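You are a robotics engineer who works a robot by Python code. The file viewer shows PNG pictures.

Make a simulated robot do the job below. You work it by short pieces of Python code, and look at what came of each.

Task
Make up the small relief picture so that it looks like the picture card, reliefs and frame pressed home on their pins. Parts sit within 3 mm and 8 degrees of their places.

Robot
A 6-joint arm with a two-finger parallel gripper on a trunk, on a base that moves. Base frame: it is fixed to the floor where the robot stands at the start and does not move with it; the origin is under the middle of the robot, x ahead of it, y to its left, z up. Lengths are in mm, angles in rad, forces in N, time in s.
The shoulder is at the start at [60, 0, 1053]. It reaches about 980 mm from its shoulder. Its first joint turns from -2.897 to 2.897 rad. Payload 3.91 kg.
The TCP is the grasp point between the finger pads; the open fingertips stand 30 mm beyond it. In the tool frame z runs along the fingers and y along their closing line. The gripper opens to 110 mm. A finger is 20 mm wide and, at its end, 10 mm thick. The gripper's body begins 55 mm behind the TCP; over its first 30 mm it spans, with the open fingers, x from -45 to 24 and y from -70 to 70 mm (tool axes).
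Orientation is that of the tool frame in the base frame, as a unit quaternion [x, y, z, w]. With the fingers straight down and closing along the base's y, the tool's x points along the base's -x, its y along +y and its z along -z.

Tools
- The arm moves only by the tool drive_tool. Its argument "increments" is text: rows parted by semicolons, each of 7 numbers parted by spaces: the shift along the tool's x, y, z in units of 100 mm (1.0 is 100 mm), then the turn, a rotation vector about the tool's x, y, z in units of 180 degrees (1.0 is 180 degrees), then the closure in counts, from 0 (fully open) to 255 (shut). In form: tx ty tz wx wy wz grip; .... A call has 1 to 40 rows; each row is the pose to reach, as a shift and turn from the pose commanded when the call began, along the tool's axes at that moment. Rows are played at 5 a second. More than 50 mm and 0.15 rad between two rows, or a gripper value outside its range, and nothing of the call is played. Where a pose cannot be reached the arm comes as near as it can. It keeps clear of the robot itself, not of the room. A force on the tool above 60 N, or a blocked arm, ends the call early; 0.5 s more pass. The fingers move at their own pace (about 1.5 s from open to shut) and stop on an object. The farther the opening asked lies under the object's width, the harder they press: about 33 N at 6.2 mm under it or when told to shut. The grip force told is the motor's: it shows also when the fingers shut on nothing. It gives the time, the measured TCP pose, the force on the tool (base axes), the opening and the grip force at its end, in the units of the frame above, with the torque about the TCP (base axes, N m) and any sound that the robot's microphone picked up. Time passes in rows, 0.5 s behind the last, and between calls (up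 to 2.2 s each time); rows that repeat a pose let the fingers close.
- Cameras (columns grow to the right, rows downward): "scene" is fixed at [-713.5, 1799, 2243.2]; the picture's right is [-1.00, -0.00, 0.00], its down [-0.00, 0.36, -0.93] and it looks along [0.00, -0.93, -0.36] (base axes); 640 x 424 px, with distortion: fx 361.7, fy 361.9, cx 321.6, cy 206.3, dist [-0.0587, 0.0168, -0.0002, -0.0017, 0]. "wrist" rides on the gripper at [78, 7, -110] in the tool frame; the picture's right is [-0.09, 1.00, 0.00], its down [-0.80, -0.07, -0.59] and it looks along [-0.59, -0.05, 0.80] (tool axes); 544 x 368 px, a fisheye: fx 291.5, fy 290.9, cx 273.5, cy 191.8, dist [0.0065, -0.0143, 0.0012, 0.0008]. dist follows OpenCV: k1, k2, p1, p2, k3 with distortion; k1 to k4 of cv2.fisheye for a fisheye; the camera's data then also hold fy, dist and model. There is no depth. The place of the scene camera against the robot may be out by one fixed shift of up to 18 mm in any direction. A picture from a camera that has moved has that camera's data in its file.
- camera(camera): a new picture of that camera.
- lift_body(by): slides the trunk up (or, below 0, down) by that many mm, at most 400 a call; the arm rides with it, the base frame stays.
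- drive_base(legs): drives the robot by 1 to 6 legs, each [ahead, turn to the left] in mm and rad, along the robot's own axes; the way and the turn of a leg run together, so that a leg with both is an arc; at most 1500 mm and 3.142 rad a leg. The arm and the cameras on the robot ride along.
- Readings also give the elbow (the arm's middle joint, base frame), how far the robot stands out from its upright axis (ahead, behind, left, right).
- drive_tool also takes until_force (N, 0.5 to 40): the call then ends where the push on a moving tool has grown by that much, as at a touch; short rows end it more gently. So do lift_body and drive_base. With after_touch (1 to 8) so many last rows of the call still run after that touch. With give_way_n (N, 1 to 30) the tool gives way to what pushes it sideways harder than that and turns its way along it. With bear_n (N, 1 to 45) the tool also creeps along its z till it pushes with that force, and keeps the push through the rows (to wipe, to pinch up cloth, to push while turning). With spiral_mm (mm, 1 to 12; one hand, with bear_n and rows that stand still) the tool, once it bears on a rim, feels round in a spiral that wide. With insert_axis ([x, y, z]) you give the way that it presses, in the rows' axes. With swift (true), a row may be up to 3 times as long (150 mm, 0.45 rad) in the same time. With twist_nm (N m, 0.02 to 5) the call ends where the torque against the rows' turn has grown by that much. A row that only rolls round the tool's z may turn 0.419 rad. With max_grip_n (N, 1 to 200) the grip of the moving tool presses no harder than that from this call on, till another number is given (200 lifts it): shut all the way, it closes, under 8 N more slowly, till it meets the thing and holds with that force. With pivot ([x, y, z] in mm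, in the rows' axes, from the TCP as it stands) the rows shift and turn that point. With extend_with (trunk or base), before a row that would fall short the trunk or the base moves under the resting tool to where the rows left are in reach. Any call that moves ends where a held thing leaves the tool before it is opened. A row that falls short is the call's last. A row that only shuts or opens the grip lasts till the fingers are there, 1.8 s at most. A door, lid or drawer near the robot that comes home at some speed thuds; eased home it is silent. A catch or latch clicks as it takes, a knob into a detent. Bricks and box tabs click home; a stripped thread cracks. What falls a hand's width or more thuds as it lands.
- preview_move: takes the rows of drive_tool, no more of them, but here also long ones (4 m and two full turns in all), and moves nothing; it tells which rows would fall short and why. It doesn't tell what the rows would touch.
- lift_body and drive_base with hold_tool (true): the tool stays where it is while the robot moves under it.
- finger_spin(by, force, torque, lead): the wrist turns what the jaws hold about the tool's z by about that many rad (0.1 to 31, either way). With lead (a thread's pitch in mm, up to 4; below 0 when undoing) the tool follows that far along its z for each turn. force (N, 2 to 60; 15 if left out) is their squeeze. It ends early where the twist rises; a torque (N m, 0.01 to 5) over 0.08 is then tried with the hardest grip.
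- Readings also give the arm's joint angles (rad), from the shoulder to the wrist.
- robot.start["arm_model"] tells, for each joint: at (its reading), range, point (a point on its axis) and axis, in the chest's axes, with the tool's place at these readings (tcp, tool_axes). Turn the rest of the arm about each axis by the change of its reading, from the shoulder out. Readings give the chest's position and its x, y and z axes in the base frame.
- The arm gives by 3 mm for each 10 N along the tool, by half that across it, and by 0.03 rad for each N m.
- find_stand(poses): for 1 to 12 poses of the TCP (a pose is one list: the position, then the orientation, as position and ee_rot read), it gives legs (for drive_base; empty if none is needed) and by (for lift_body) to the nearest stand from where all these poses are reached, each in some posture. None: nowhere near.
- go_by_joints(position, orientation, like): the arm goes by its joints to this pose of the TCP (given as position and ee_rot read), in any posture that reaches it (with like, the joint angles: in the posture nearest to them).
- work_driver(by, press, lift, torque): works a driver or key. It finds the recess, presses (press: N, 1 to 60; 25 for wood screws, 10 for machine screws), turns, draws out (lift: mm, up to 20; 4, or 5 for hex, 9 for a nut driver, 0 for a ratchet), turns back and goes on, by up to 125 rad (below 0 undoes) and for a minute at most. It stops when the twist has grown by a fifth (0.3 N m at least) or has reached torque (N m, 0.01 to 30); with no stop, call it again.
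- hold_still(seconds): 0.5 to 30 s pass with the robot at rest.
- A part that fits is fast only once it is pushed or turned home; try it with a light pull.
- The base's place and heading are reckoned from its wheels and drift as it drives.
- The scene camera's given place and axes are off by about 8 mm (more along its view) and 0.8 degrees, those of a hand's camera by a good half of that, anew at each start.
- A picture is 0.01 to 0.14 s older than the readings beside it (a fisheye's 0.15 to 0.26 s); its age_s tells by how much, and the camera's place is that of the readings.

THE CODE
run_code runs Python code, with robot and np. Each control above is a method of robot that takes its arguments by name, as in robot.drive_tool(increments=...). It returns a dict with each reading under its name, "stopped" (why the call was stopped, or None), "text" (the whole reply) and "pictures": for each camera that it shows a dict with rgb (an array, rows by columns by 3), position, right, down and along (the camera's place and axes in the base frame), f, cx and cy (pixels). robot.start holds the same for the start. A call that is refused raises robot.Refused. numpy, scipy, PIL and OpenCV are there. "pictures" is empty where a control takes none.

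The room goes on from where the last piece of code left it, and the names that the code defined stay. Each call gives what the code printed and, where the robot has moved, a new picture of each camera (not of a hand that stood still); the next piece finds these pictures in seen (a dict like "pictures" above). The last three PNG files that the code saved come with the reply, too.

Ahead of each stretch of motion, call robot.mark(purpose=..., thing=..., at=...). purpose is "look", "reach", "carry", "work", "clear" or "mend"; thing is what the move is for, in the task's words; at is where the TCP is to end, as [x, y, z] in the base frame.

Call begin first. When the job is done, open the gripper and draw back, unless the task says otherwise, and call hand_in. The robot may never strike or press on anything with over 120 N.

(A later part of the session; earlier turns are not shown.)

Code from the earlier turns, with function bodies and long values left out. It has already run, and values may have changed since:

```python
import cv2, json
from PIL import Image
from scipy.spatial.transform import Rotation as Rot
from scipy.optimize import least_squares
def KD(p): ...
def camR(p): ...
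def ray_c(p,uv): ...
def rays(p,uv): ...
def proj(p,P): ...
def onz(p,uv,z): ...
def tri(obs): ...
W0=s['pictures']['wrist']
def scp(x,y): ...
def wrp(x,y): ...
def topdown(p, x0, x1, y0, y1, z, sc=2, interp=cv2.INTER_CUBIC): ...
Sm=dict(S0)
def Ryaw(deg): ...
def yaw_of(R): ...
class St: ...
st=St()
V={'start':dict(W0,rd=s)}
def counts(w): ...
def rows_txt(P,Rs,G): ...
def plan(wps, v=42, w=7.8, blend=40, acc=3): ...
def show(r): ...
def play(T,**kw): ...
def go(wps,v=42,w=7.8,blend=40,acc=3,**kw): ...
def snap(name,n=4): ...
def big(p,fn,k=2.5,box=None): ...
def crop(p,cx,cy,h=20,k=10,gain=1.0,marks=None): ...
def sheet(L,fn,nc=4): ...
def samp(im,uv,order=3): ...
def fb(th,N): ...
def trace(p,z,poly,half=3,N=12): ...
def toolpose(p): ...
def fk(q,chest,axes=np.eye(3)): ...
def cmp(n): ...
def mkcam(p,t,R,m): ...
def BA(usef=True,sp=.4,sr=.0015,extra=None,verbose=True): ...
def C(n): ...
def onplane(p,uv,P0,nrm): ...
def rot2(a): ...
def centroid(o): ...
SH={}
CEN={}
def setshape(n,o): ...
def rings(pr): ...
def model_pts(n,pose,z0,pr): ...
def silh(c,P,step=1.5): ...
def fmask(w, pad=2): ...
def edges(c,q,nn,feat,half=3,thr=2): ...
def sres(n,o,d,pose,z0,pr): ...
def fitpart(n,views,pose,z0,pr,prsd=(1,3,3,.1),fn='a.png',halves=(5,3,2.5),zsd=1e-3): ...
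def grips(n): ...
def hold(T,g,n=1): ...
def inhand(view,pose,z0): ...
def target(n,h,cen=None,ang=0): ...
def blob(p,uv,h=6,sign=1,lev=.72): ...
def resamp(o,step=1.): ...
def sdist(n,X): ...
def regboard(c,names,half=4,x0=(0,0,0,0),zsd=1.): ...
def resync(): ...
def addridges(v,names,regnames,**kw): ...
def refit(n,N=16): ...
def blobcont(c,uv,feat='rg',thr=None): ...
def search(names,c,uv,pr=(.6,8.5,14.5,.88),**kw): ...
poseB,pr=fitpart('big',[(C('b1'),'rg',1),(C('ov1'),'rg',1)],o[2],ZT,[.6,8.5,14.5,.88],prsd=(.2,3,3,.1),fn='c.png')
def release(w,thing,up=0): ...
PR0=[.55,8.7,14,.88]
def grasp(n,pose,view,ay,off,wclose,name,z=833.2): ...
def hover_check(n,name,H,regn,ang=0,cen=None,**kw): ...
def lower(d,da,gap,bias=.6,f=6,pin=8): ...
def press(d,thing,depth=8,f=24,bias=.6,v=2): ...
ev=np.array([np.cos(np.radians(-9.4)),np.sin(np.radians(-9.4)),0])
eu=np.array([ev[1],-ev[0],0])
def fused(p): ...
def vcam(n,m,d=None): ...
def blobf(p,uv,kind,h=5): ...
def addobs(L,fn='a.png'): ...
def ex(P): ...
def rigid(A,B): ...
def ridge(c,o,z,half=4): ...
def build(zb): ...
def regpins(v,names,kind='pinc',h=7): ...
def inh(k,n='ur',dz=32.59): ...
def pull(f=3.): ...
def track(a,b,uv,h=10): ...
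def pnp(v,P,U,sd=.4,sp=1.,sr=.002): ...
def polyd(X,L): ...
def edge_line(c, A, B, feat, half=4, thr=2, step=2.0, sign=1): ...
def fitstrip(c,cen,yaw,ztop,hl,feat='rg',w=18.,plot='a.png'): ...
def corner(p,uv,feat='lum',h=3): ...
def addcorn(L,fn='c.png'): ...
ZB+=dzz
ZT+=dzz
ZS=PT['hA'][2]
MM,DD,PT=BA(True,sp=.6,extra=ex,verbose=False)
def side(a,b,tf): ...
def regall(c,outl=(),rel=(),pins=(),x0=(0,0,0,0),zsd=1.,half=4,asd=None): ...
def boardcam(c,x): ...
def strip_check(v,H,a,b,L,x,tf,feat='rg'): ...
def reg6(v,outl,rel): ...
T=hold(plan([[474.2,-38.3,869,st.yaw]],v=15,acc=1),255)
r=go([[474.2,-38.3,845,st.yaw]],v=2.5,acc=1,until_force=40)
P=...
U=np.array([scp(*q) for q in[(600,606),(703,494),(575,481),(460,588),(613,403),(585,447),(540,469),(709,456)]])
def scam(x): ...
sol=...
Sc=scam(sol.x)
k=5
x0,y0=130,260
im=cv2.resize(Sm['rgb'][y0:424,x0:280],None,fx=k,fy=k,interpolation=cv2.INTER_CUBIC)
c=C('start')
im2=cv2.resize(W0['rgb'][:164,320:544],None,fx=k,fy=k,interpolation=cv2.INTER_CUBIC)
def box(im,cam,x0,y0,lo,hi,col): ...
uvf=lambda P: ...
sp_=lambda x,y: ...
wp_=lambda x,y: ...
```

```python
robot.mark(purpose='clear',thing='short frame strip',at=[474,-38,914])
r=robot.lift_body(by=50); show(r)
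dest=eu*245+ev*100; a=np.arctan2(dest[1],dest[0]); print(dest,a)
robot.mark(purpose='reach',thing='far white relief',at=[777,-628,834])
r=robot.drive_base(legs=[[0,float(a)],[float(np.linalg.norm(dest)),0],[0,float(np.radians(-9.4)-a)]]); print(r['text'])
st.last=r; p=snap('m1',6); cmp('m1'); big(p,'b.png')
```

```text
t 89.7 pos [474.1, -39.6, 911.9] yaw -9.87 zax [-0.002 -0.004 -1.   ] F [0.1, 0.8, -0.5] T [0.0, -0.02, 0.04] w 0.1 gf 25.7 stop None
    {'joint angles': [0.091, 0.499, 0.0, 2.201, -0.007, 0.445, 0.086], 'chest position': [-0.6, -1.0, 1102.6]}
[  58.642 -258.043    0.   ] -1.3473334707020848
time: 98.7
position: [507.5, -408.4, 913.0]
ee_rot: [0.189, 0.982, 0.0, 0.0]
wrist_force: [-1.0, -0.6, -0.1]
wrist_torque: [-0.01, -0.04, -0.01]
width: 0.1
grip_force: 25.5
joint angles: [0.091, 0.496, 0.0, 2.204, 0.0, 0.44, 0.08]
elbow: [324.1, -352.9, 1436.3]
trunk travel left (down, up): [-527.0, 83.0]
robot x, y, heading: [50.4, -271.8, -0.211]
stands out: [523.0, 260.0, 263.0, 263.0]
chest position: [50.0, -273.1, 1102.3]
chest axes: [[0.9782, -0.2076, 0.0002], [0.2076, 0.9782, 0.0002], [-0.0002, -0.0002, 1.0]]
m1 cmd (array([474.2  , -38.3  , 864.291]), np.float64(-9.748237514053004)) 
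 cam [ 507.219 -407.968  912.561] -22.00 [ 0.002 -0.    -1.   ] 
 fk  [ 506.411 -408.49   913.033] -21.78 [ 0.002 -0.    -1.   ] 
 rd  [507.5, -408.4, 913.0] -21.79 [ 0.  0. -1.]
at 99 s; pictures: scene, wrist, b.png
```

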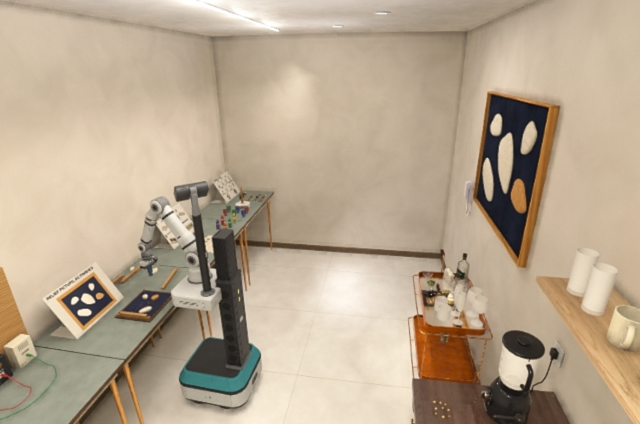

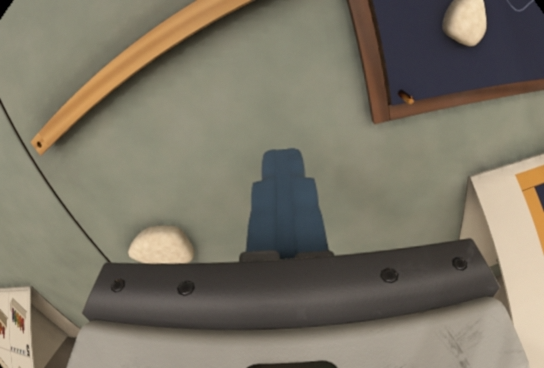

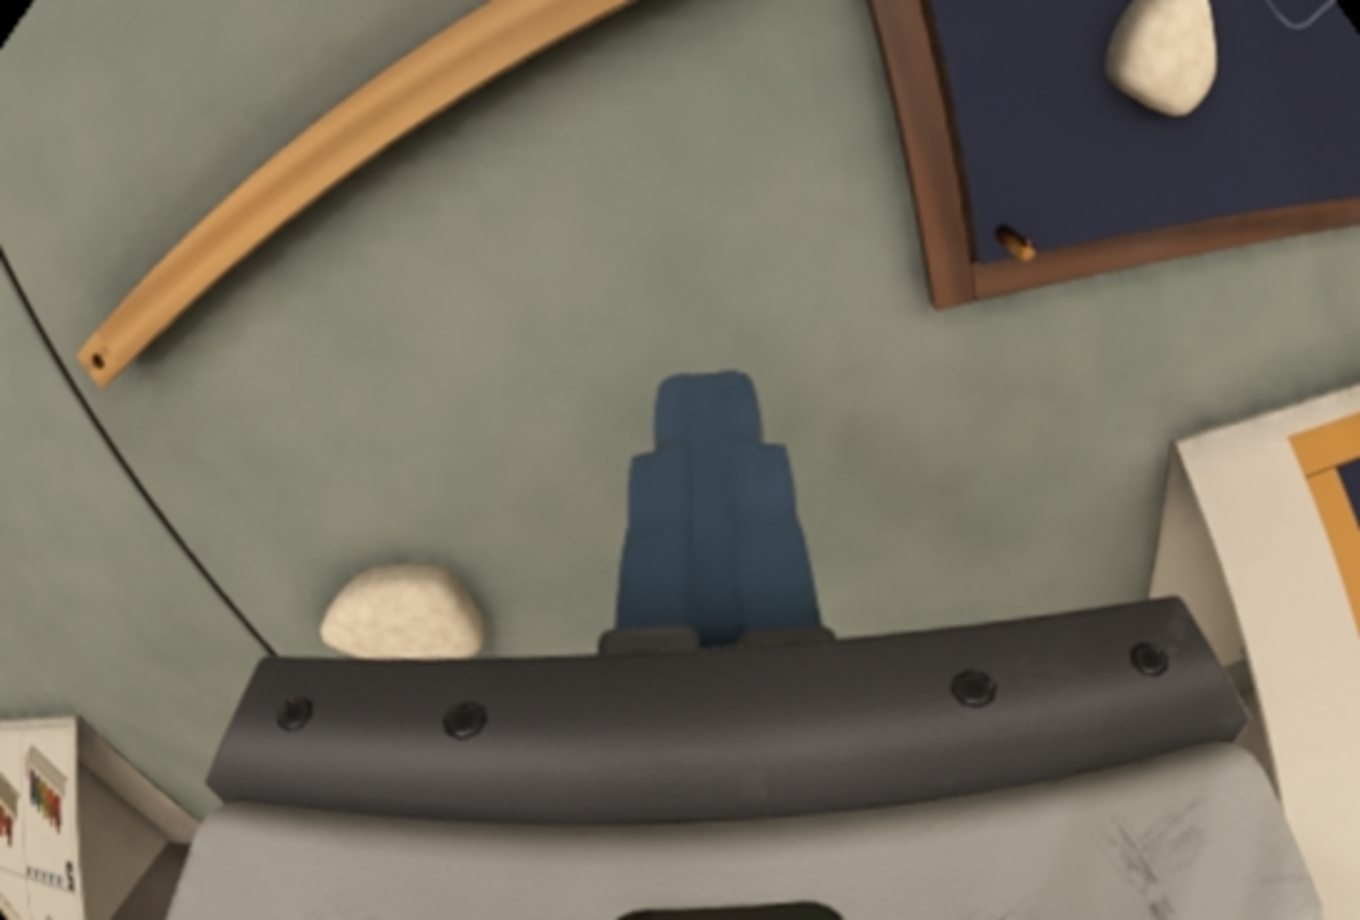

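```python
p=V['m1']; U=np.array([blobf(p,wrp(98,361),'hole'),corner(p,wrp(1288,438),'rb'),corner(p,wrp(1337,467)),wrp(1175,442),wrp(936,309)])
P=np.array([PT[k] for k in('hB','cF','cG','cBR','rBR')])
t0,R_0=fused(p)
def odo(x,t,R):
    Rz=Rot.from_euler('z',x[3],degrees=True).as_matrix(); return Rz@(t-t0)+t0+x[:3],Rz@R
f=lambda x:np.r_[(proj(mkcam(p,odo(x,t0,R_0)[0],Rot.from_rotvec([x[4],x[5],0]).as_matrix()@odo(x,t0,R_0)[1],MM),P)-U).ravel()/.5,x[2]/1,x[4:]/.0015]
sol=least_squares(f,np.zeros(6),x_scale=[1,1,1,.1,.001,.001]); OD=sol.x.copy(); print(OD,sol.fun.round(1)); OD[2]=0
fused_raw=fused
def snap(name,n=4):
    ps=[robot.camera(camera='wrist')['pictures']['wrist'] for i in range(n)]
    p=dict(ps[-1]); p['rgb']=np.mean([q['rgb'] for q in ps],0).round().astype(np.uint8); p['rd']=st.last; p['cmd']=(st.p.copy(),st.yaw)
    p['fused']=odo(OD,*fused(p)); V[name]=p; return p
def cmp(n):
    t,R=V[n]['fused']; print(n,'cmd',V[n]['cmd'],'is',t,'%.2f'%yaw_of(R),R[:,2])
p['fused']=odo(OD,t0,R_0); st.p=p['fused'][0].copy(); st.yaw=yaw_of(p['fused'][1]); st.R=Ryaw(st.yaw); print(st.p,st.yaw)
def mark(purpose,thing,at):
    Rz=Rot.from_euler('z',OD[3],degrees=True).as_matrix(); a=Rz.T@(np.array(at[:3],float)-t0-OD[:3])+t0
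    robot.mark(purpose=purpose,thing=thing,at=[round(float(v),1) for v in a])
ch=odo(OD,np.array(r['chest position']),np.eye(3))[0]; print('base u,v',uvf(ch))
print('table back edge',uvf(onz(C('ur1'),[wrp(10,400),wrp(130,540),wrp(255,655)],ZT)),uvf(onz(C('or1'),[wrp(1240,645),wrp(1350,578)],ZT)))
def prev(wps):
    T=plan(wps); print(robot.preview_move(increments=rows_txt(T[:,:3],[Ryaw(y) for y in T[:,3]],np.round(T[:,4])))['text'])
prev([[777,-628,900,0],[777,-628,835,0]]); prev([[807,-424,900,80],[807,-424,837,80]])
ims=[robot.camera(camera='scene')['pictures']['scene']['rgb'].astype(float) for i in range(16)]
S2=dict(Sc);S2['rgb']=np.mean(ims,0).astype(np.uint8)
sheet([crop(S2,132,268,12,20),crop(V['s43'],49,338,12,20),crop(V['s44'],46,349,12,20),crop(S2,138,306,40,6)],'a.png',2)
```

```text
[ 4.836  4.112 -0.353  0.305 -0.001  0.001] [-0.4 -0.  -0.3 -0.2 -0.1 -0.2 -0.5 -0.6  0.7  0.7 -0.4 -0.5  0.4]
[ 511.813 -404.44   912.665] -21.588185005864418
base u,v [[ 258.934   97.726 1102.3  ]]
table back edge [[375.344 922.745 798.936]
 [295.718 920.968 798.936]
 [219.809 916.467 798.936]] [[212.449 928.892 798.936]
 [135.681 935.57  798.936]]
every row is in reach
every row is in reach
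at 99 s; pictures: scene, wrist, a.png
```

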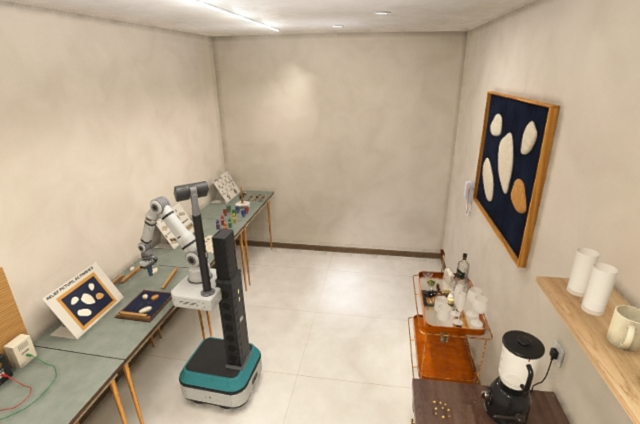

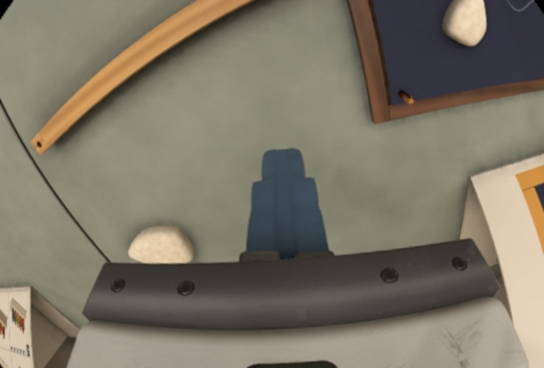

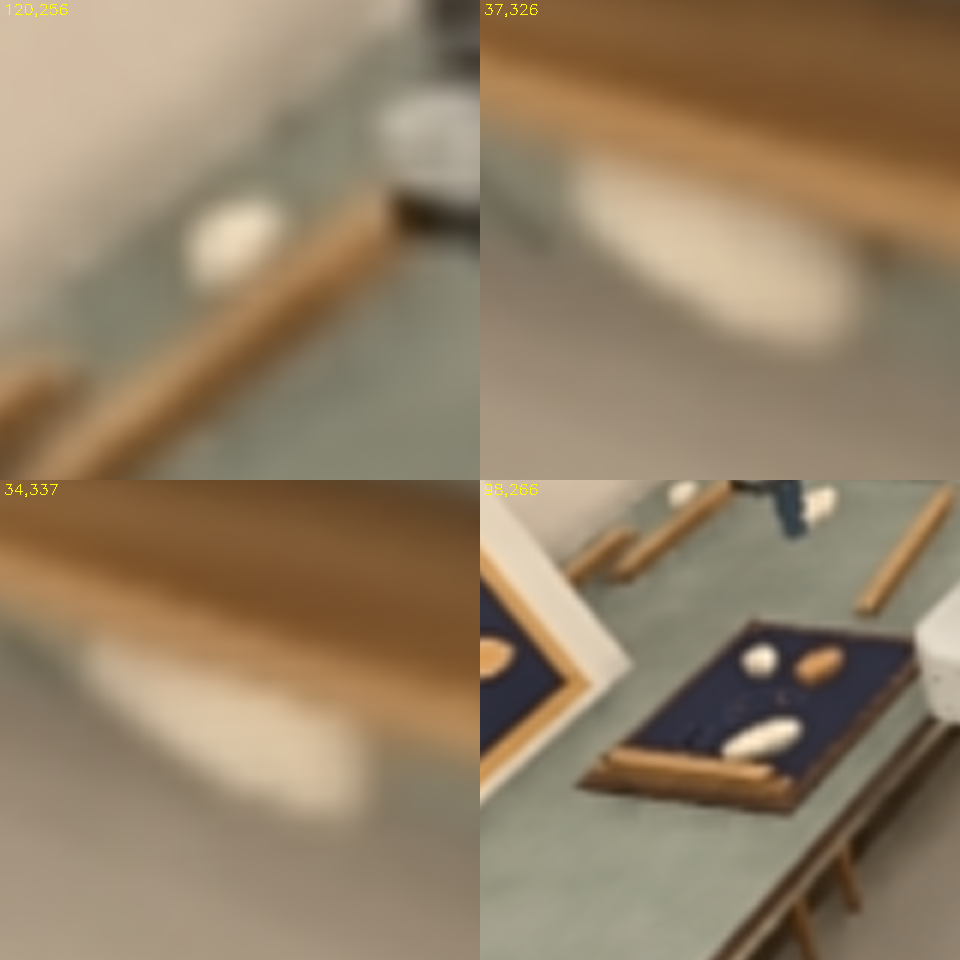

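```python
sheet([crop(S2,215,50,30,8),crop(S2,225,170,30,8),crop(S2,262,235,30,8),crop(S2,430,250,30,8),crop(S2,462,40,30,8),crop(S2,150,255,24,10)],'a.png',3)
# gripper body outline from the hand camera, in tool axes
ct=mkcam(W0,np.zeros(3),np.eye(3),MM)
print('dark body front corners',onz(ct,[wrp(262,658),wrp(1180,597)],-55))
for xx in(24,30,35): print(xx,onplane(ct,[wrp(207,782),wrp(1250,718),wrp(212,820),wrp(1255,765),wrp(170,915),wrp(1320,915)],np.array([xx,0,0.]),np.array([1.,0,0])).round(0).tolist())
```

```text
dark body front corners [[ 21.748 -55.528 -55.   ]
 [ 21.665  55.893 -55.   ]]
24 [[24.0, -53.0, -75.0], [24.0, 54.0, -75.0], [24.0, -51.0, -79.0], [24.0, 52.0, -80.0], [24.0, -52.0, -91.0], [24.0, 52.0, -98.0]]
30 [[30.0, -47.0, -78.0], [30.0, 48.0, -78.0], [30.0, -45.0, -82.0], [30.0, 46.0, -83.0], [30.0, -46.0, -92.0], [30.0, 46.0, -98.0]]
35 [[35.0, -43.0, -81.0], [35.0, 44.0, -81.0], [35.0, -40.0, -84.0], [35.0, 42.0, -85.0], [35.0, -41.0, -93.0], [35.0, 42.0, -99.0]]
at 99 s; pictures: a.png
```

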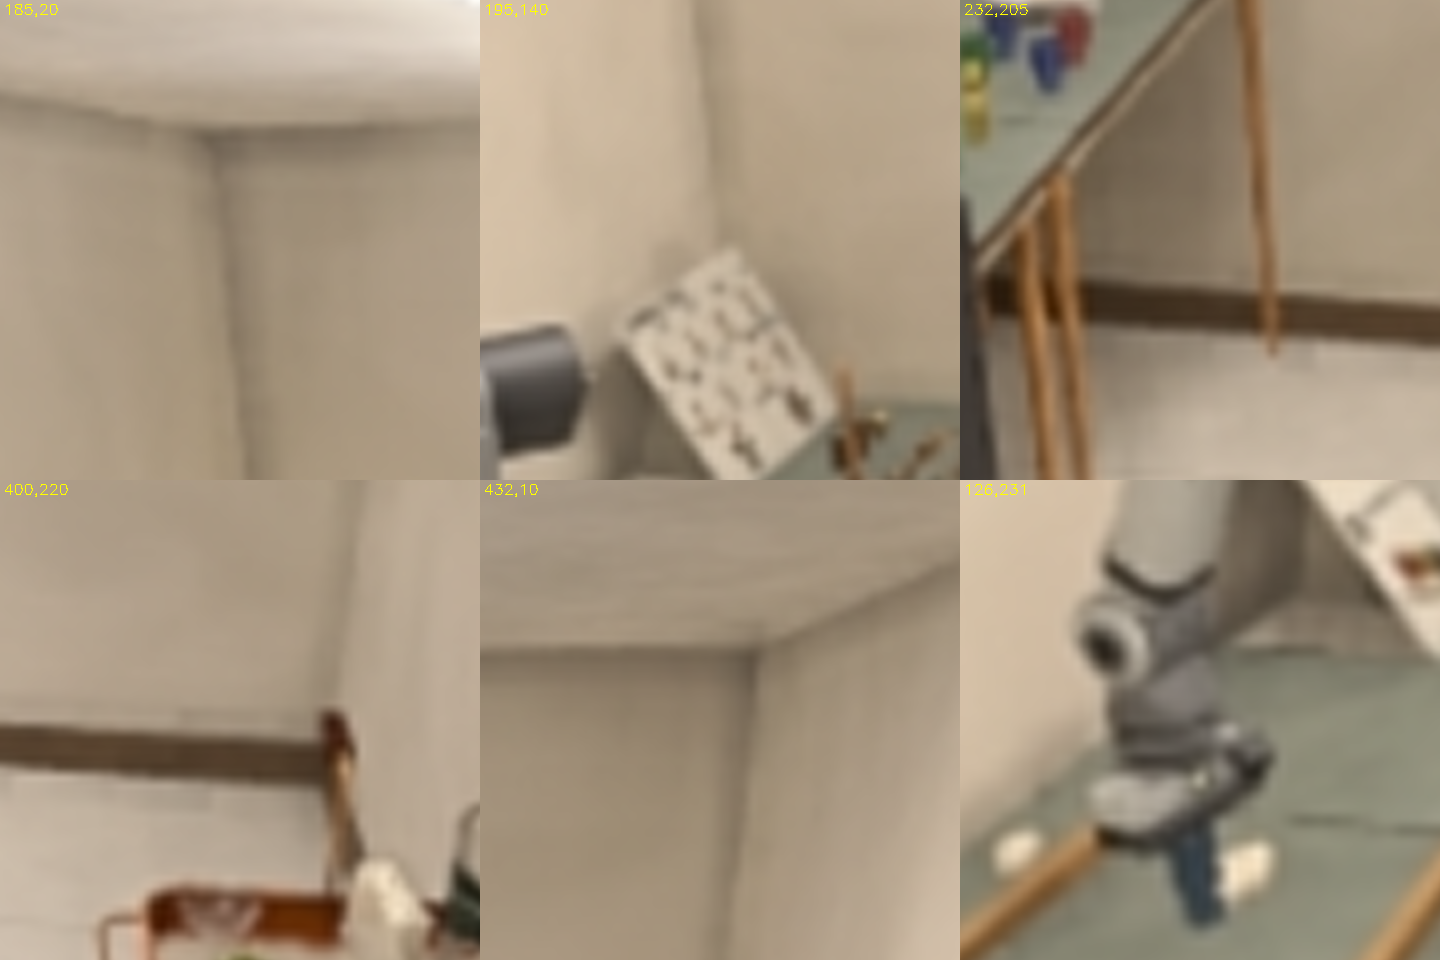

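```python
F=onz(Sc,[(232+20,205+40.4),(232+59,205+43.4),(400,220+35.8),(440,220+38)],0); print(uvf(F))
d=F[-1]-F[0]; print('far wall dir',np.degrees(np.arctan2(-d[1],-d[0])))
d/=np.linalg.norm(d); nr=np.array([-d[1],d[0],0]); nr*=np.sign(nr@eu)
print('corner',uvf(onplane(Sc,[(185+26.5,37),(185+31.2,79),(195+27,141),(195+29.5,165)],F[0]+nr*12,nr)))
print('far table leg foot',uvf(onz(Sc,(232+39,205+44.5),0)),'far table corner',uvf(onz(Sc,scp(1098,87),800)),'table edge',uvf(onz(Sc,[scp(500,758),scp(290,1005),scp(975,222)],800)))
print('table back edge',uvf(onz(Sc,[scp(140,685),scp(200,630),scp(510,385),scp(560,345),scp(610,312)],800)))
c=C('ur1'); Image.fromarray(np.hstack([crop(c,50,200,60,6,1.3),crop(C('or1'),505,245,60,6,1.3)])).save('a.png')
```

```text
[[ 2523.912   662.691     0.   ]
 [ 2518.416   115.814     0.   ]
 [ 2521.767 -1315.265     0.   ]
 [ 2533.56  -1816.874     0.   ]]
far wall dir -9.177070008840634
corner [[2534.8    948.535 2604.739]
 [2534.832  940.363 2148.808]
 [2534.816  944.626 1416.695]
 [2534.818  943.879 1111.007]]
far table leg foot [[2447.93  371.57    0.  ]] far table corner [[2499.501  298.397  800.   ]] table edge [[-366.477  303.571  800.   ]
 [-744.989  293.718  800.   ]
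 [1441.04   305.532  800.   ]]
table back edge [[-334.731  921.306  800.   ]
 [-214.346  936.367  800.   ]
 [ 534.759  941.886  800.   ]
 [ 701.529  944.657  800.   ]
 [ 855.751  927.918  800.   ]]
at 99 s; pictures: a.png
```

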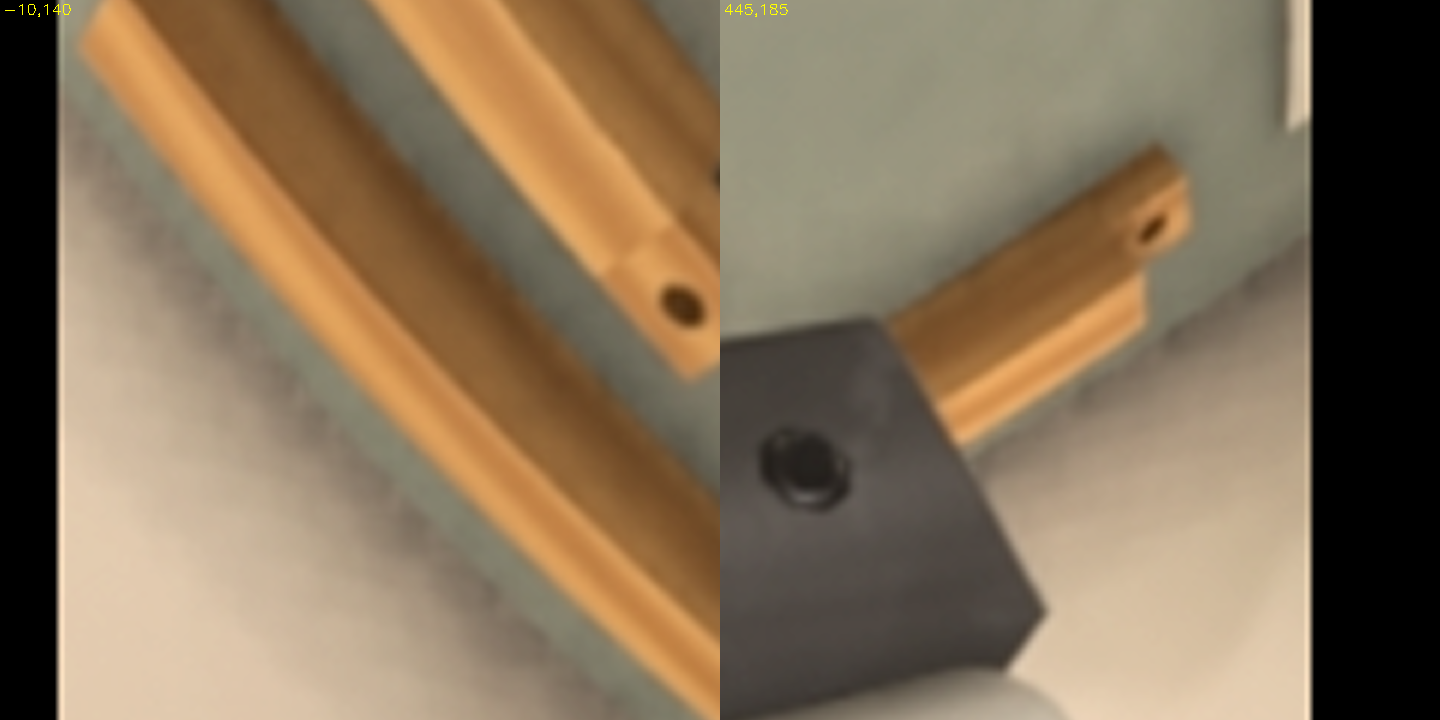

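```python
def clearance(n,ay,off,w):
    c=CEN[n]+rot2(ay)@off; out={}
    for m in SH:
        if m==n: continue
        X=(resamp(SH[m])+CEN[m]-c)@rot2(ay); dx=np.maximum(np.abs(X[:,0])-10.5,0); dy=np.maximum(np.abs(np.abs(X[:,1])-(w/2+6))-6,0); out[m]=round(float(np.hypot(dx,dy).min()),1)
    return out
print(clearance('big',19,[3,0],66),clearance('ul',90,[-1,-1],45))
gy=19+poseB[2]; g=poseB[:2]+rot2(gy)@[3,0]
mark('reach','big white relief',[g[0],g[1],834])
r=go([[g[0],g[1],900,gy-4,counts(76)],[g[0],g[1],880,gy]],blend=20)
p=snap('bg1',8); cmp('bg1'); big(p,'b.png')
poseB,pr=fitpart('big',[(C('bg1'),'rg',1)],poseB,ZT,PR0,prsd=(.5,3,3,.1),halves=(8,4,2.5))
```

```text
{'oval': 13.3, 'orange': 27.9, 'ul': 34.1, 'ur': 13.6} {'oval': 25.1, 'big': 15.7, 'orange': 100.0, 'ur': 101.7}
t 102.3 pos [585.0, -592.7, 879.2] yaw 77.09 zax [ 0.001 -0.002 -1.   ] F [0.4, -0.2, -0.1] T [0.05, 0.03, 0.0] w 74.5 gf 0.0 stop None
    {'joint angles': [0.368, 0.792, 0.0, 1.696, 0.002, 0.651, -1.923], "joints allow a turn about the tool's z of": [4.887, -1.047], 'chest position': [50.4, -273.1, 1102.4]}
bg1 cmd (array([ 589.735, -590.21 ,  880.   ]), np.float64(77.38956011665486)) is [ 590.528 -589.912  879.889] 77.35 [ 0.001 -0.    -1.   ]
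big pose [ 590.393 -591.488   58.504] prof [ 0.824  8.7   11.88   1.01 ] z 798.94 rms 0.21 n [215]
at 102 s; pictures: scene, wrist, b.png, a.png
```

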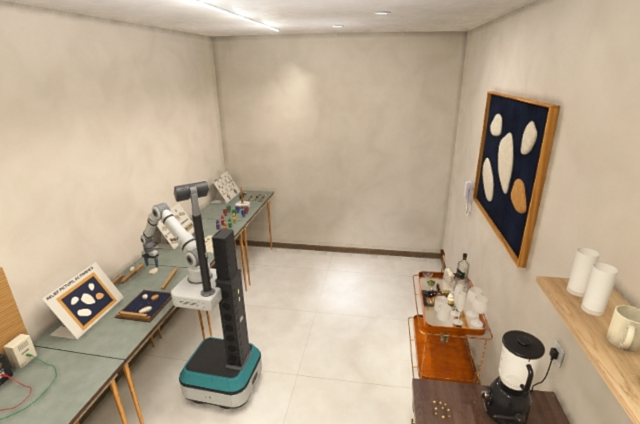

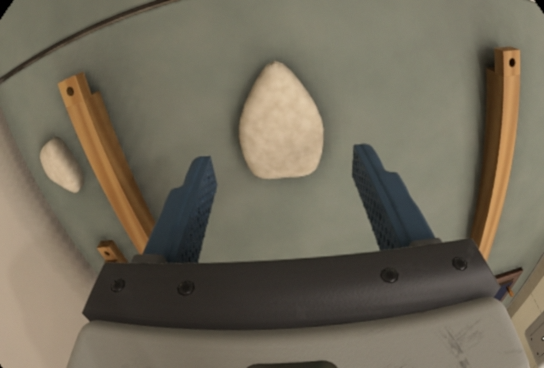

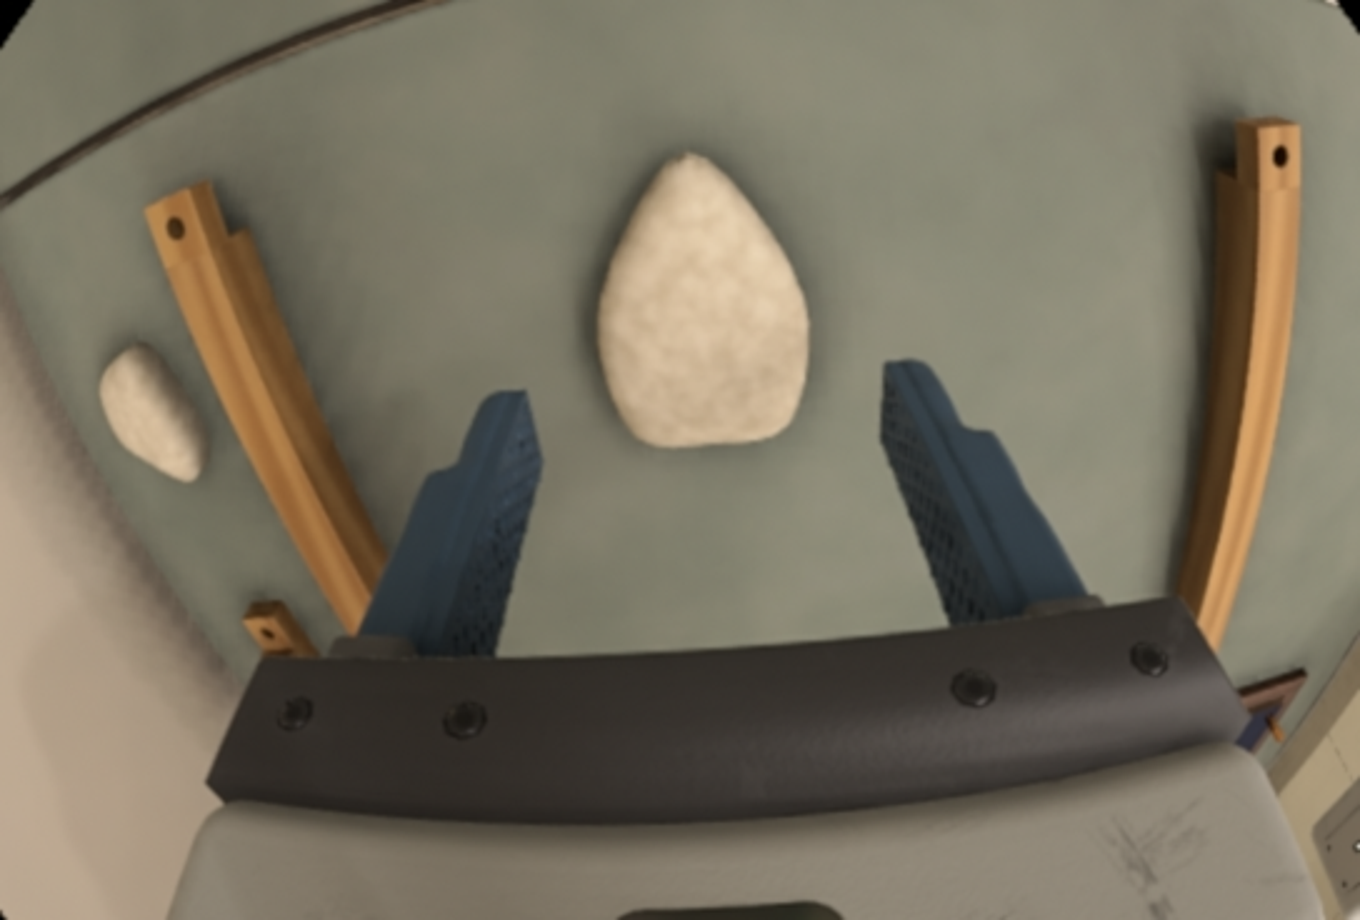

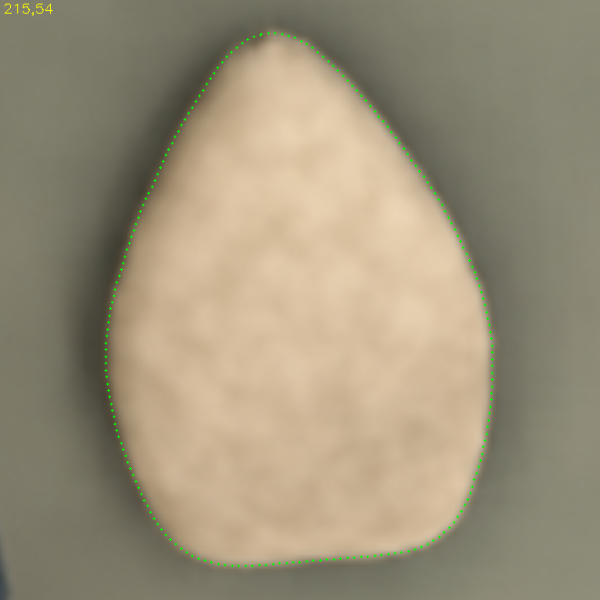

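```python
def hover_check(n,name,H,outl,rel,**kw):
    c=C(name); x,tf=regall(c,outl,rel,**kw); z0=c['tool'][0][2]-H['dz']; t,R=c['tool']; y=yaw_of(R)
    ps,pr=fitpart(n,[(c,'rb',1)],np.r_[t[:2]+rot2(y)@H['off'],y-H['dy']],z0,PR0,prsd=(.5,3,3,.1))
    d=tf(CEN[n])-ps[:2]; da=(x[2]-ps[2]+180)%360-180; gap=z0-ZB-x[3]
    print('to go: xy',d,'(along,across)',rot2(-y)@d,'turn %.2f'%da,'gap %.2f'%gap); return d,da,gap
H=grasp('big',poseB,'bg1',19,[3,0],42,'bg2',z=834.2); tg=target('big',H); print(H,tg)
assert st.last['width']>50 and st.last['grip_force']>25
mark('carry','big white relief',tg)
r=go([[st.p[0],st.p[1],893,st.yaw],[tg[0],tg[1],893,tg[3]+2],[tg[0],tg[1],tg[2]+18,tg[3]]],blend=28)
p=snap('bg3',8); cmp('bg3'); big(p,'b.png')
d,da,gap=hover_check('big','bg3',H,['big','ul'],['oval','orange','ur'],half=7)
```

```text
t 104.2 pos [586.6, -591.5, 833.6] yaw 77.41 zax [-0.002 -0.001 -1.   ] F [0.3, -0.3, 0.2] T [-0.02, 0.04, 0.0] w 54.8 gf 33.2 stop None
    {'joint angles': [0.365, 0.88, 0.0, 1.684, 0.0, 0.579, -1.925], "joints allow a turn about the tool's z of": [4.887, -1.047], 'chest position': [50.4, -273.0, 1102.3]}
bg2 cmd (array([ 590.566, -588.738,  834.2  ]), np.float64(77.50382063818228)) is [ 590.936 -587.608  834.021] 77.71 [-0.002  0.001 -1.   ]
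big pose [ 590.338 -590.736   58.513] prof [ 1.093  8.528 14.024  0.933] z 798.94 rms 0.25 n [204]
{'off': array([-3.184, -0.081]), 'dy': np.float64(19.201841823345184), 'dz': np.float64(35.08536982348039)} [ 462.733 -166.951  845.621   19.202]
t 107.8 pos [458.5, -169.9, 861.7] yaw 18.89 zax [-0.002 -0.002 -1.   ] F [-1.1, 0.0, -0.3] T [0.05, 0.01, 0.03] w 54.8 gf 33.3 stop None
    {'joint angles': [-0.529, 0.565, 0.0, 2.346, -0.005, 0.232, -0.005], "joints allow a turn about the tool's z of": [2.967, -2.967], 'chest position': [50.4, -273.0, 1102.4]}
bg3 cmd (array([ 462.733, -166.951,  863.621]), np.float64(19.201841823345184)) is [ 461.71  -165.942  862.409] 19.16 [-0.001 -0.002 -1.   ]
board shift [ 0.893  1.172 -0.094 -1.033] med 0.14 {'ul': 39, 'oval': 200, 'orange': 174, 'ur': 124} {}
big pose [ 458.73  -167.137    0.05 ] prof [ 1.165  8.657 14.325  0.932] z 827.32 rms 0.15 n [206]
to go: xy [1.911 0.227] (along,across) [ 1.88  -0.413] turn -0.14 gap 17.82
at 108 s; pictures: scene, wrist, c.png, b.png, a.png
```

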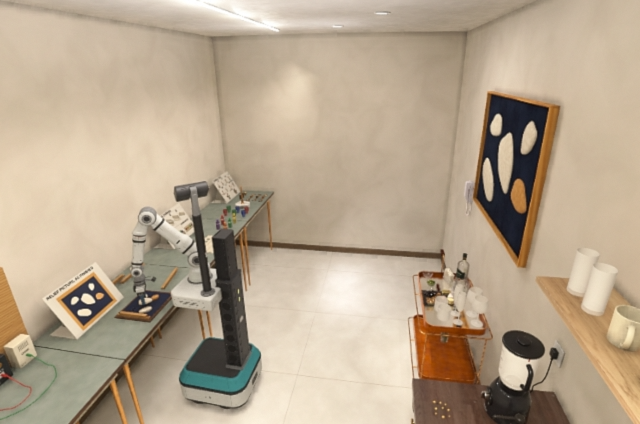

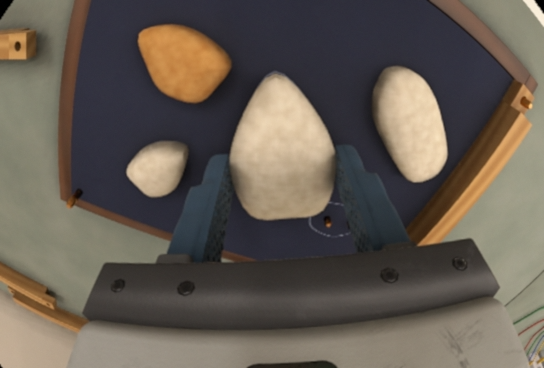

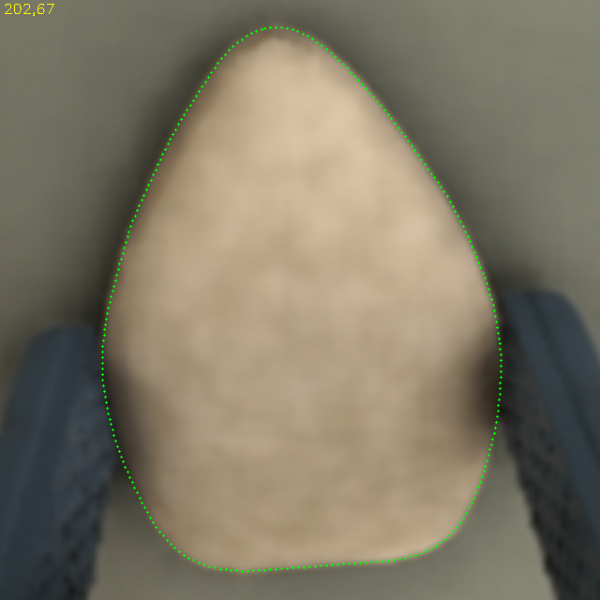

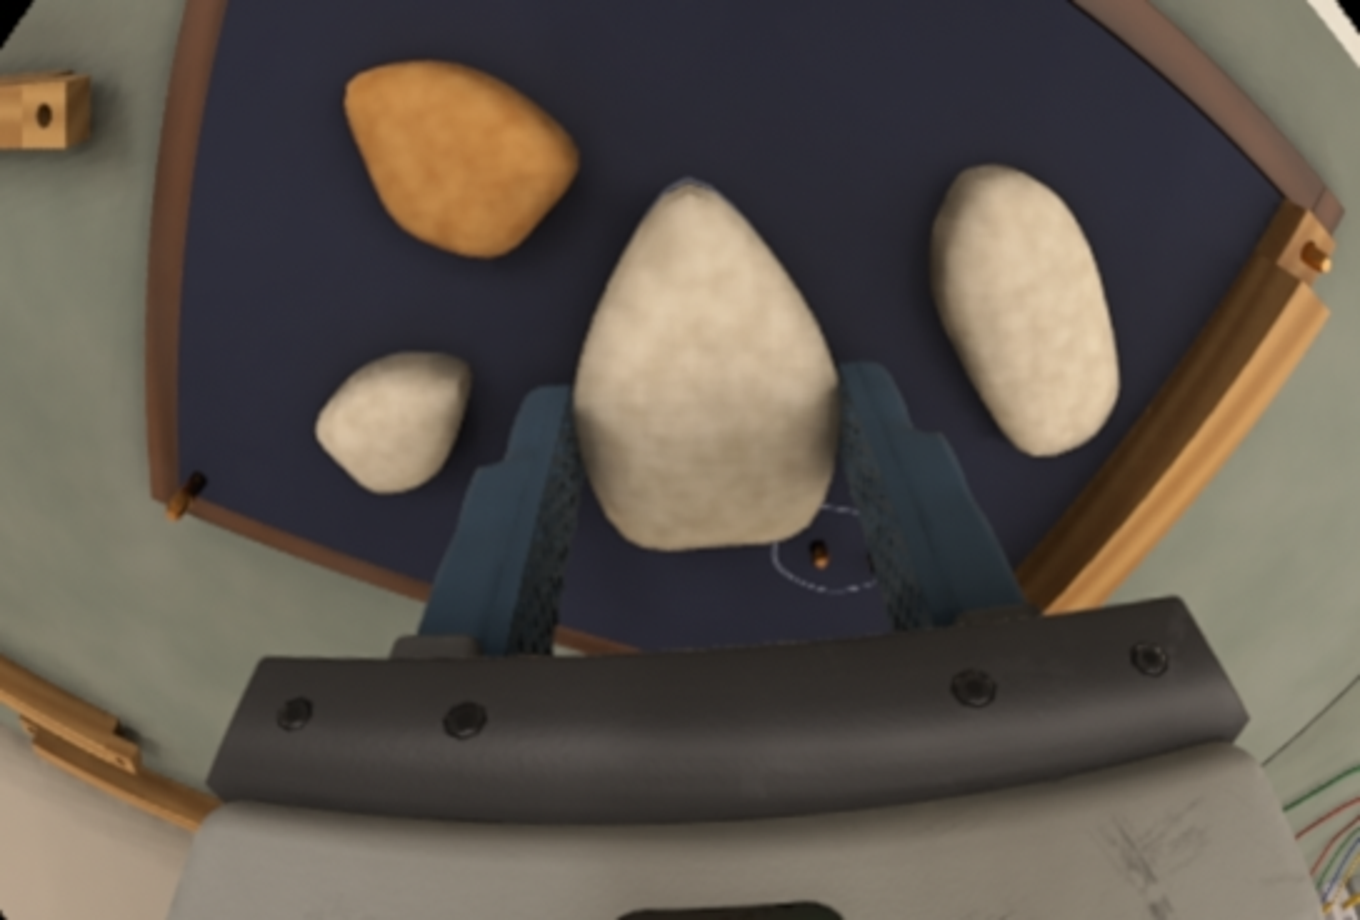

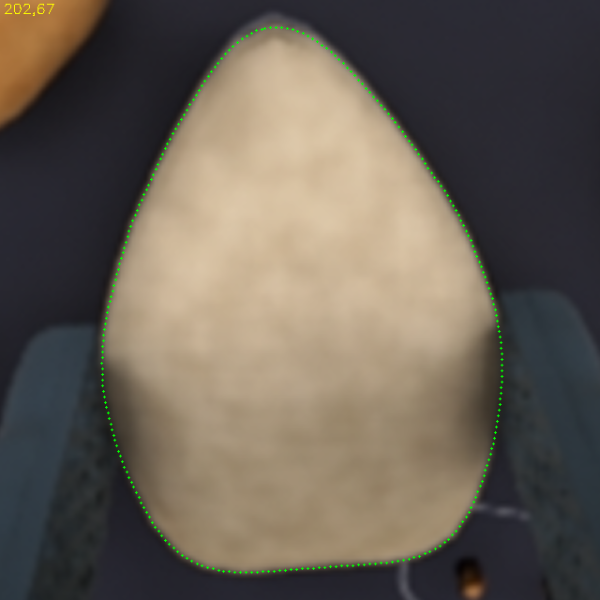

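```python
ZT=799.9; H['dz']-=1.0
d,da,gap=hover_check('big','bg3',H,['ul'],['oval','orange','ur'],pins=[('FL','pin'),('BR','pinc')])
r=lower(d*.9,da,gap-1.5,bias=0,f=6,pin=7)
p=snap('bg4',6); cmp('bg4')
d,da,gap=hover_check('big','bg4',H,['ul'],['oval','orange','ur'])
```

```text
board shift [ 0.876  1.18  -0.133 -0.991] med 0.15 {'ul': 39, 'oval': 200, 'orange': 175, 'ur': 124} {'FL': array([-0.8, -0.2]), 'BR': array([0.1, 1.2])}
big pose [ 458.365 -167.253    0.039] prof [ 1.036  8.303 13.93   0.931] z 828.32 rms 0.14 n [205]
to go: xy [2.256 0.346] (along,across) [ 2.245 -0.414] turn -0.17 gap 18.78
t 109.5 pos [460.8, -168.6, 845.9] yaw 19.00 zax [-0.002 -0.    -1.   ] F [-4.2, -0.6, 1.7] T [0.14, 0.02, -0.03] w 54.8 gf 33.1 stop None
    {'joint angles': [-0.525, 0.616, 0.0, 2.332, -0.002, 0.199, -0.012], "joints allow a turn about the tool's z of": [2.967, -2.967], 'chest position': [49.9, -273.0, 1102.4], 'heard': 'snap'}
bg4 cmd (array([ 464.764, -166.639,  845.342]), np.float64(19.029276432442437)) is [ 463.734 -165.958  846.544] 19.24 [-0.003 -0.001 -1.   ]
board shift [ 0.957  1.242 -0.014 -0.28 ] med 0.15 {'ul': 54, 'oval': 214, 'orange': 194, 'ur': 133} {}
big pose [ 460.215 -167.274    0.071] prof [ 0.953  8.68  13.977  0.935] z 812.46 rms 0.15 n [206]
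to go: xy [0.494 0.439] (along,across) [0.611 0.252] turn -0.09 gap 2.20
at 110 s; pictures: scene, wrist, a.png
```

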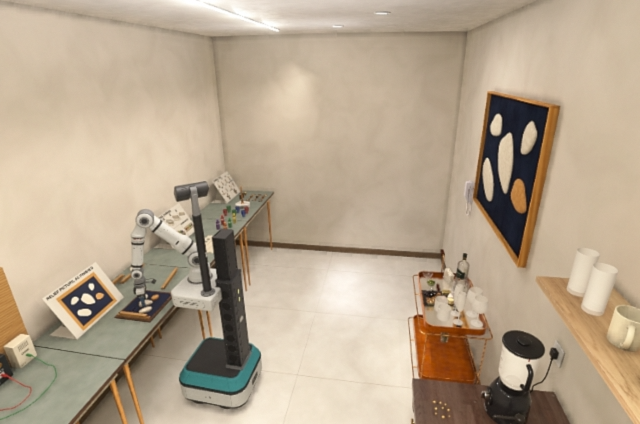

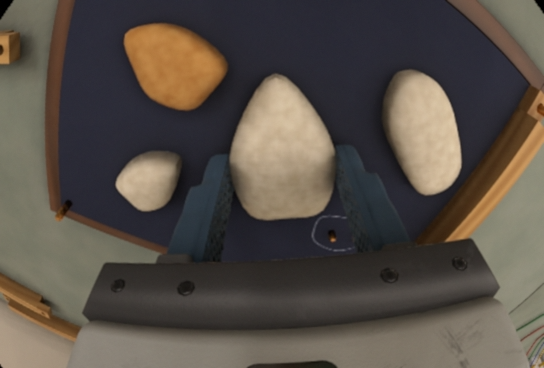

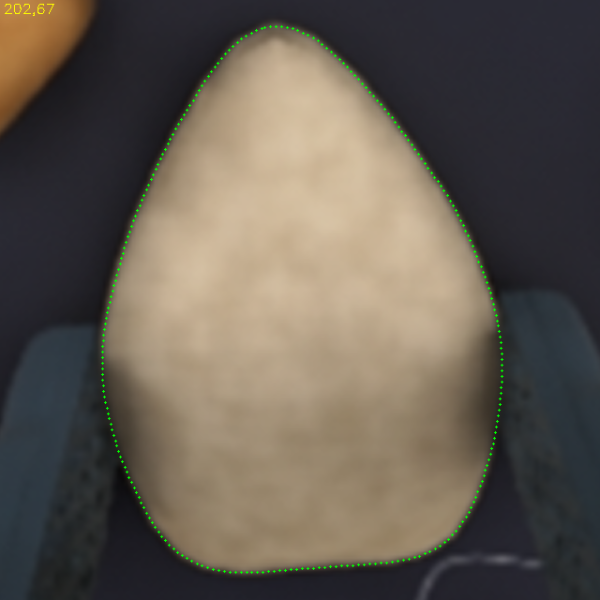

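```python
def press(d,thing,depth=2,f=18,v=2):
    P=st.p[:2]+d; z=st.p[2]; mark('work',thing,[P[0],P[1],z-depth+1])
    r=go([[P[0],P[1],z-1,st.yaw],[P[0],P[1],z-depth-f*.4-3,st.yaw]],v=v,blend=1,acc=1,until_force=f)
    if r['stopped']: resync()
    print('sank %.1f'%(z-st.p[2]),'heard',r.get('heard')); return r
def tug(up=1.6):
    z=st.p[2]+up
    r=play(np.array([[st.p[0],st.p[1],zz,st.yaw,st.g] for zz in(z-up/2,z,z,z)])); print('mean force',r.get('mean force'),'heard',r.get('heard')); return r
r=press(np.array([-.5,0]),'big white relief')
p=snap('bg5',4); cmp('bg5'); hover_check('big','bg5',H,['ul'],['oval','orange','ur'])
if r['stopped']:
    r=tug(); p=snap('bg6',4); cmp('bg6'); hover_check('big','bg6',H,['ul'],['oval','orange','ur'])
o=search(['ul'],C('bg1'),(60,165))
poseL,pr=fitpart('ul',[(C('bg1'),'rg',1),(C('bg2'),'rg',.5)],o[2],ZT,PR0,prsd=(.3,2,2,.1))
print(uvf(np.r_[poseL[:2],0]))
s2R=onz(C('bg1'),blobf(V['bg1'],wrp(176,229),'hole',6),ZS)[0]; print('s2R',s2R,np.linalg.norm(s2R-PT['s2L']),'s3R',onz(C('bg1'),blobf(V['bg1'],wrp(267,634),'hole',4),809.8),PT['s3R'],'hB',onz(C('bg1'),blobf(V['bg1'],wrp(1281,157),'hole',6),ZS),PT['hB'])
```

```text
t 111.1 pos [459.3, -169.1, 845.6] yaw 19.00 zax [-0.002 -0.    -1.   ] F [-3.0, -1.0, 0.9] T [0.05, 0.07, 0.02] w 54.8 gf 32.8 stop stopped in row 5: the force on the tool changed by as much as was asked; the commanded pose now lies on the row's line, as far along as the tool got
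    {'joint angles': [-0.525, 0.616, 0.0, 2.332, 0.01, 0.195, -0.026], "joints allow a turn about the tool's z of": [2.967, -2.967], 'chest position': [50.0, -273.0, 1102.2], 'stopped in row 5': "the force on the tool changed by as much as was asked; the commanded pose now lies on the row's line, as far along as the tool got"}
STOPPED: commanded pose unknown
sank -0.8 heard None
bg5 cmd (array([ 464.264, -166.639,  846.1  ]), np.float64(19.029276432442437)) is [ 463.659 -166.15   845.833] 19.29 [-0.003  0.001 -1.   ]
board shift [1.257 0.894 0.08  0.35 ] med 0.16 {'ul': 49, 'oval': 215, 'orange': 195, 'ur': 133} {}
big pose [ 460.111 -167.412    0.12 ] prof [ 0.946  8.691 14.113  0.933] z 811.75 rms 0.16 n [206]
to go: xy [0.903 0.238] (along,across) [ 0.931 -0.074] turn -0.04 gap 0.86
t 111.9 pos [459.2, -169.1, 845.6] yaw 19.00 zax [-0.002 -0.    -1.   ] F [0.1, -0.7, -3.1] T [0.1, 0.07, 0.06] w 54.8 gf 33.1 stop None
    {'mean force': [-0.2, -1.14, -2.51], 'joint angles': [-0.525, 0.616, 0.0, 2.334, 0.009, 0.194, -0.024], "joints allow a turn about the tool's z of": [2.967, -2.967], 'chest position': [50.4, -273.0, 1102.3]}
mean force [-0.2, -1.14, -2.51] heard None
bg6 cmd (array([ 464.264, -166.639,  847.7  ]), np.float64(19.029276432442437)) is [ 463.434 -166.256  845.765] 19.28 [-0.003  0.001 -1.   ]
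board shift [1.014 0.767 0.081 0.276] med 0.15 {'ul': 49, 'oval': 215, 'orange': 195, 'ur': 133} {}
big pose [ 459.838 -167.537    0.093] prof [ 0.914  8.978 14.045  0.938] z 811.68 rms 0.14 n [206]
to go: xy [0.934 0.236] (along,across) [ 0.959 -0.086] turn -0.01 gap 0.87
  0.97 ul [ 777.705 -627.286    4.707]
  2.57 ul [ 778.633 -624.583  172.767]
ul pose [ 777.094 -626.821    2.656] prof [ 1.069  7.661 13.646  0.791] z 799.90 rms 0.41 n [101, 113]
[[491.484 869.035   0.   ]]
s2R [ 711.16  -675.097  821.071] 258.24701611917243 s3R [[ 797.304 -523.751  809.8  ]] [ 794.287 -524.417  809.576] hB [[ 417.621 -609.501  821.071]] [ 416.284 -609.938  821.129]
at 112 s; pictures: scene, wrist, a.png
```

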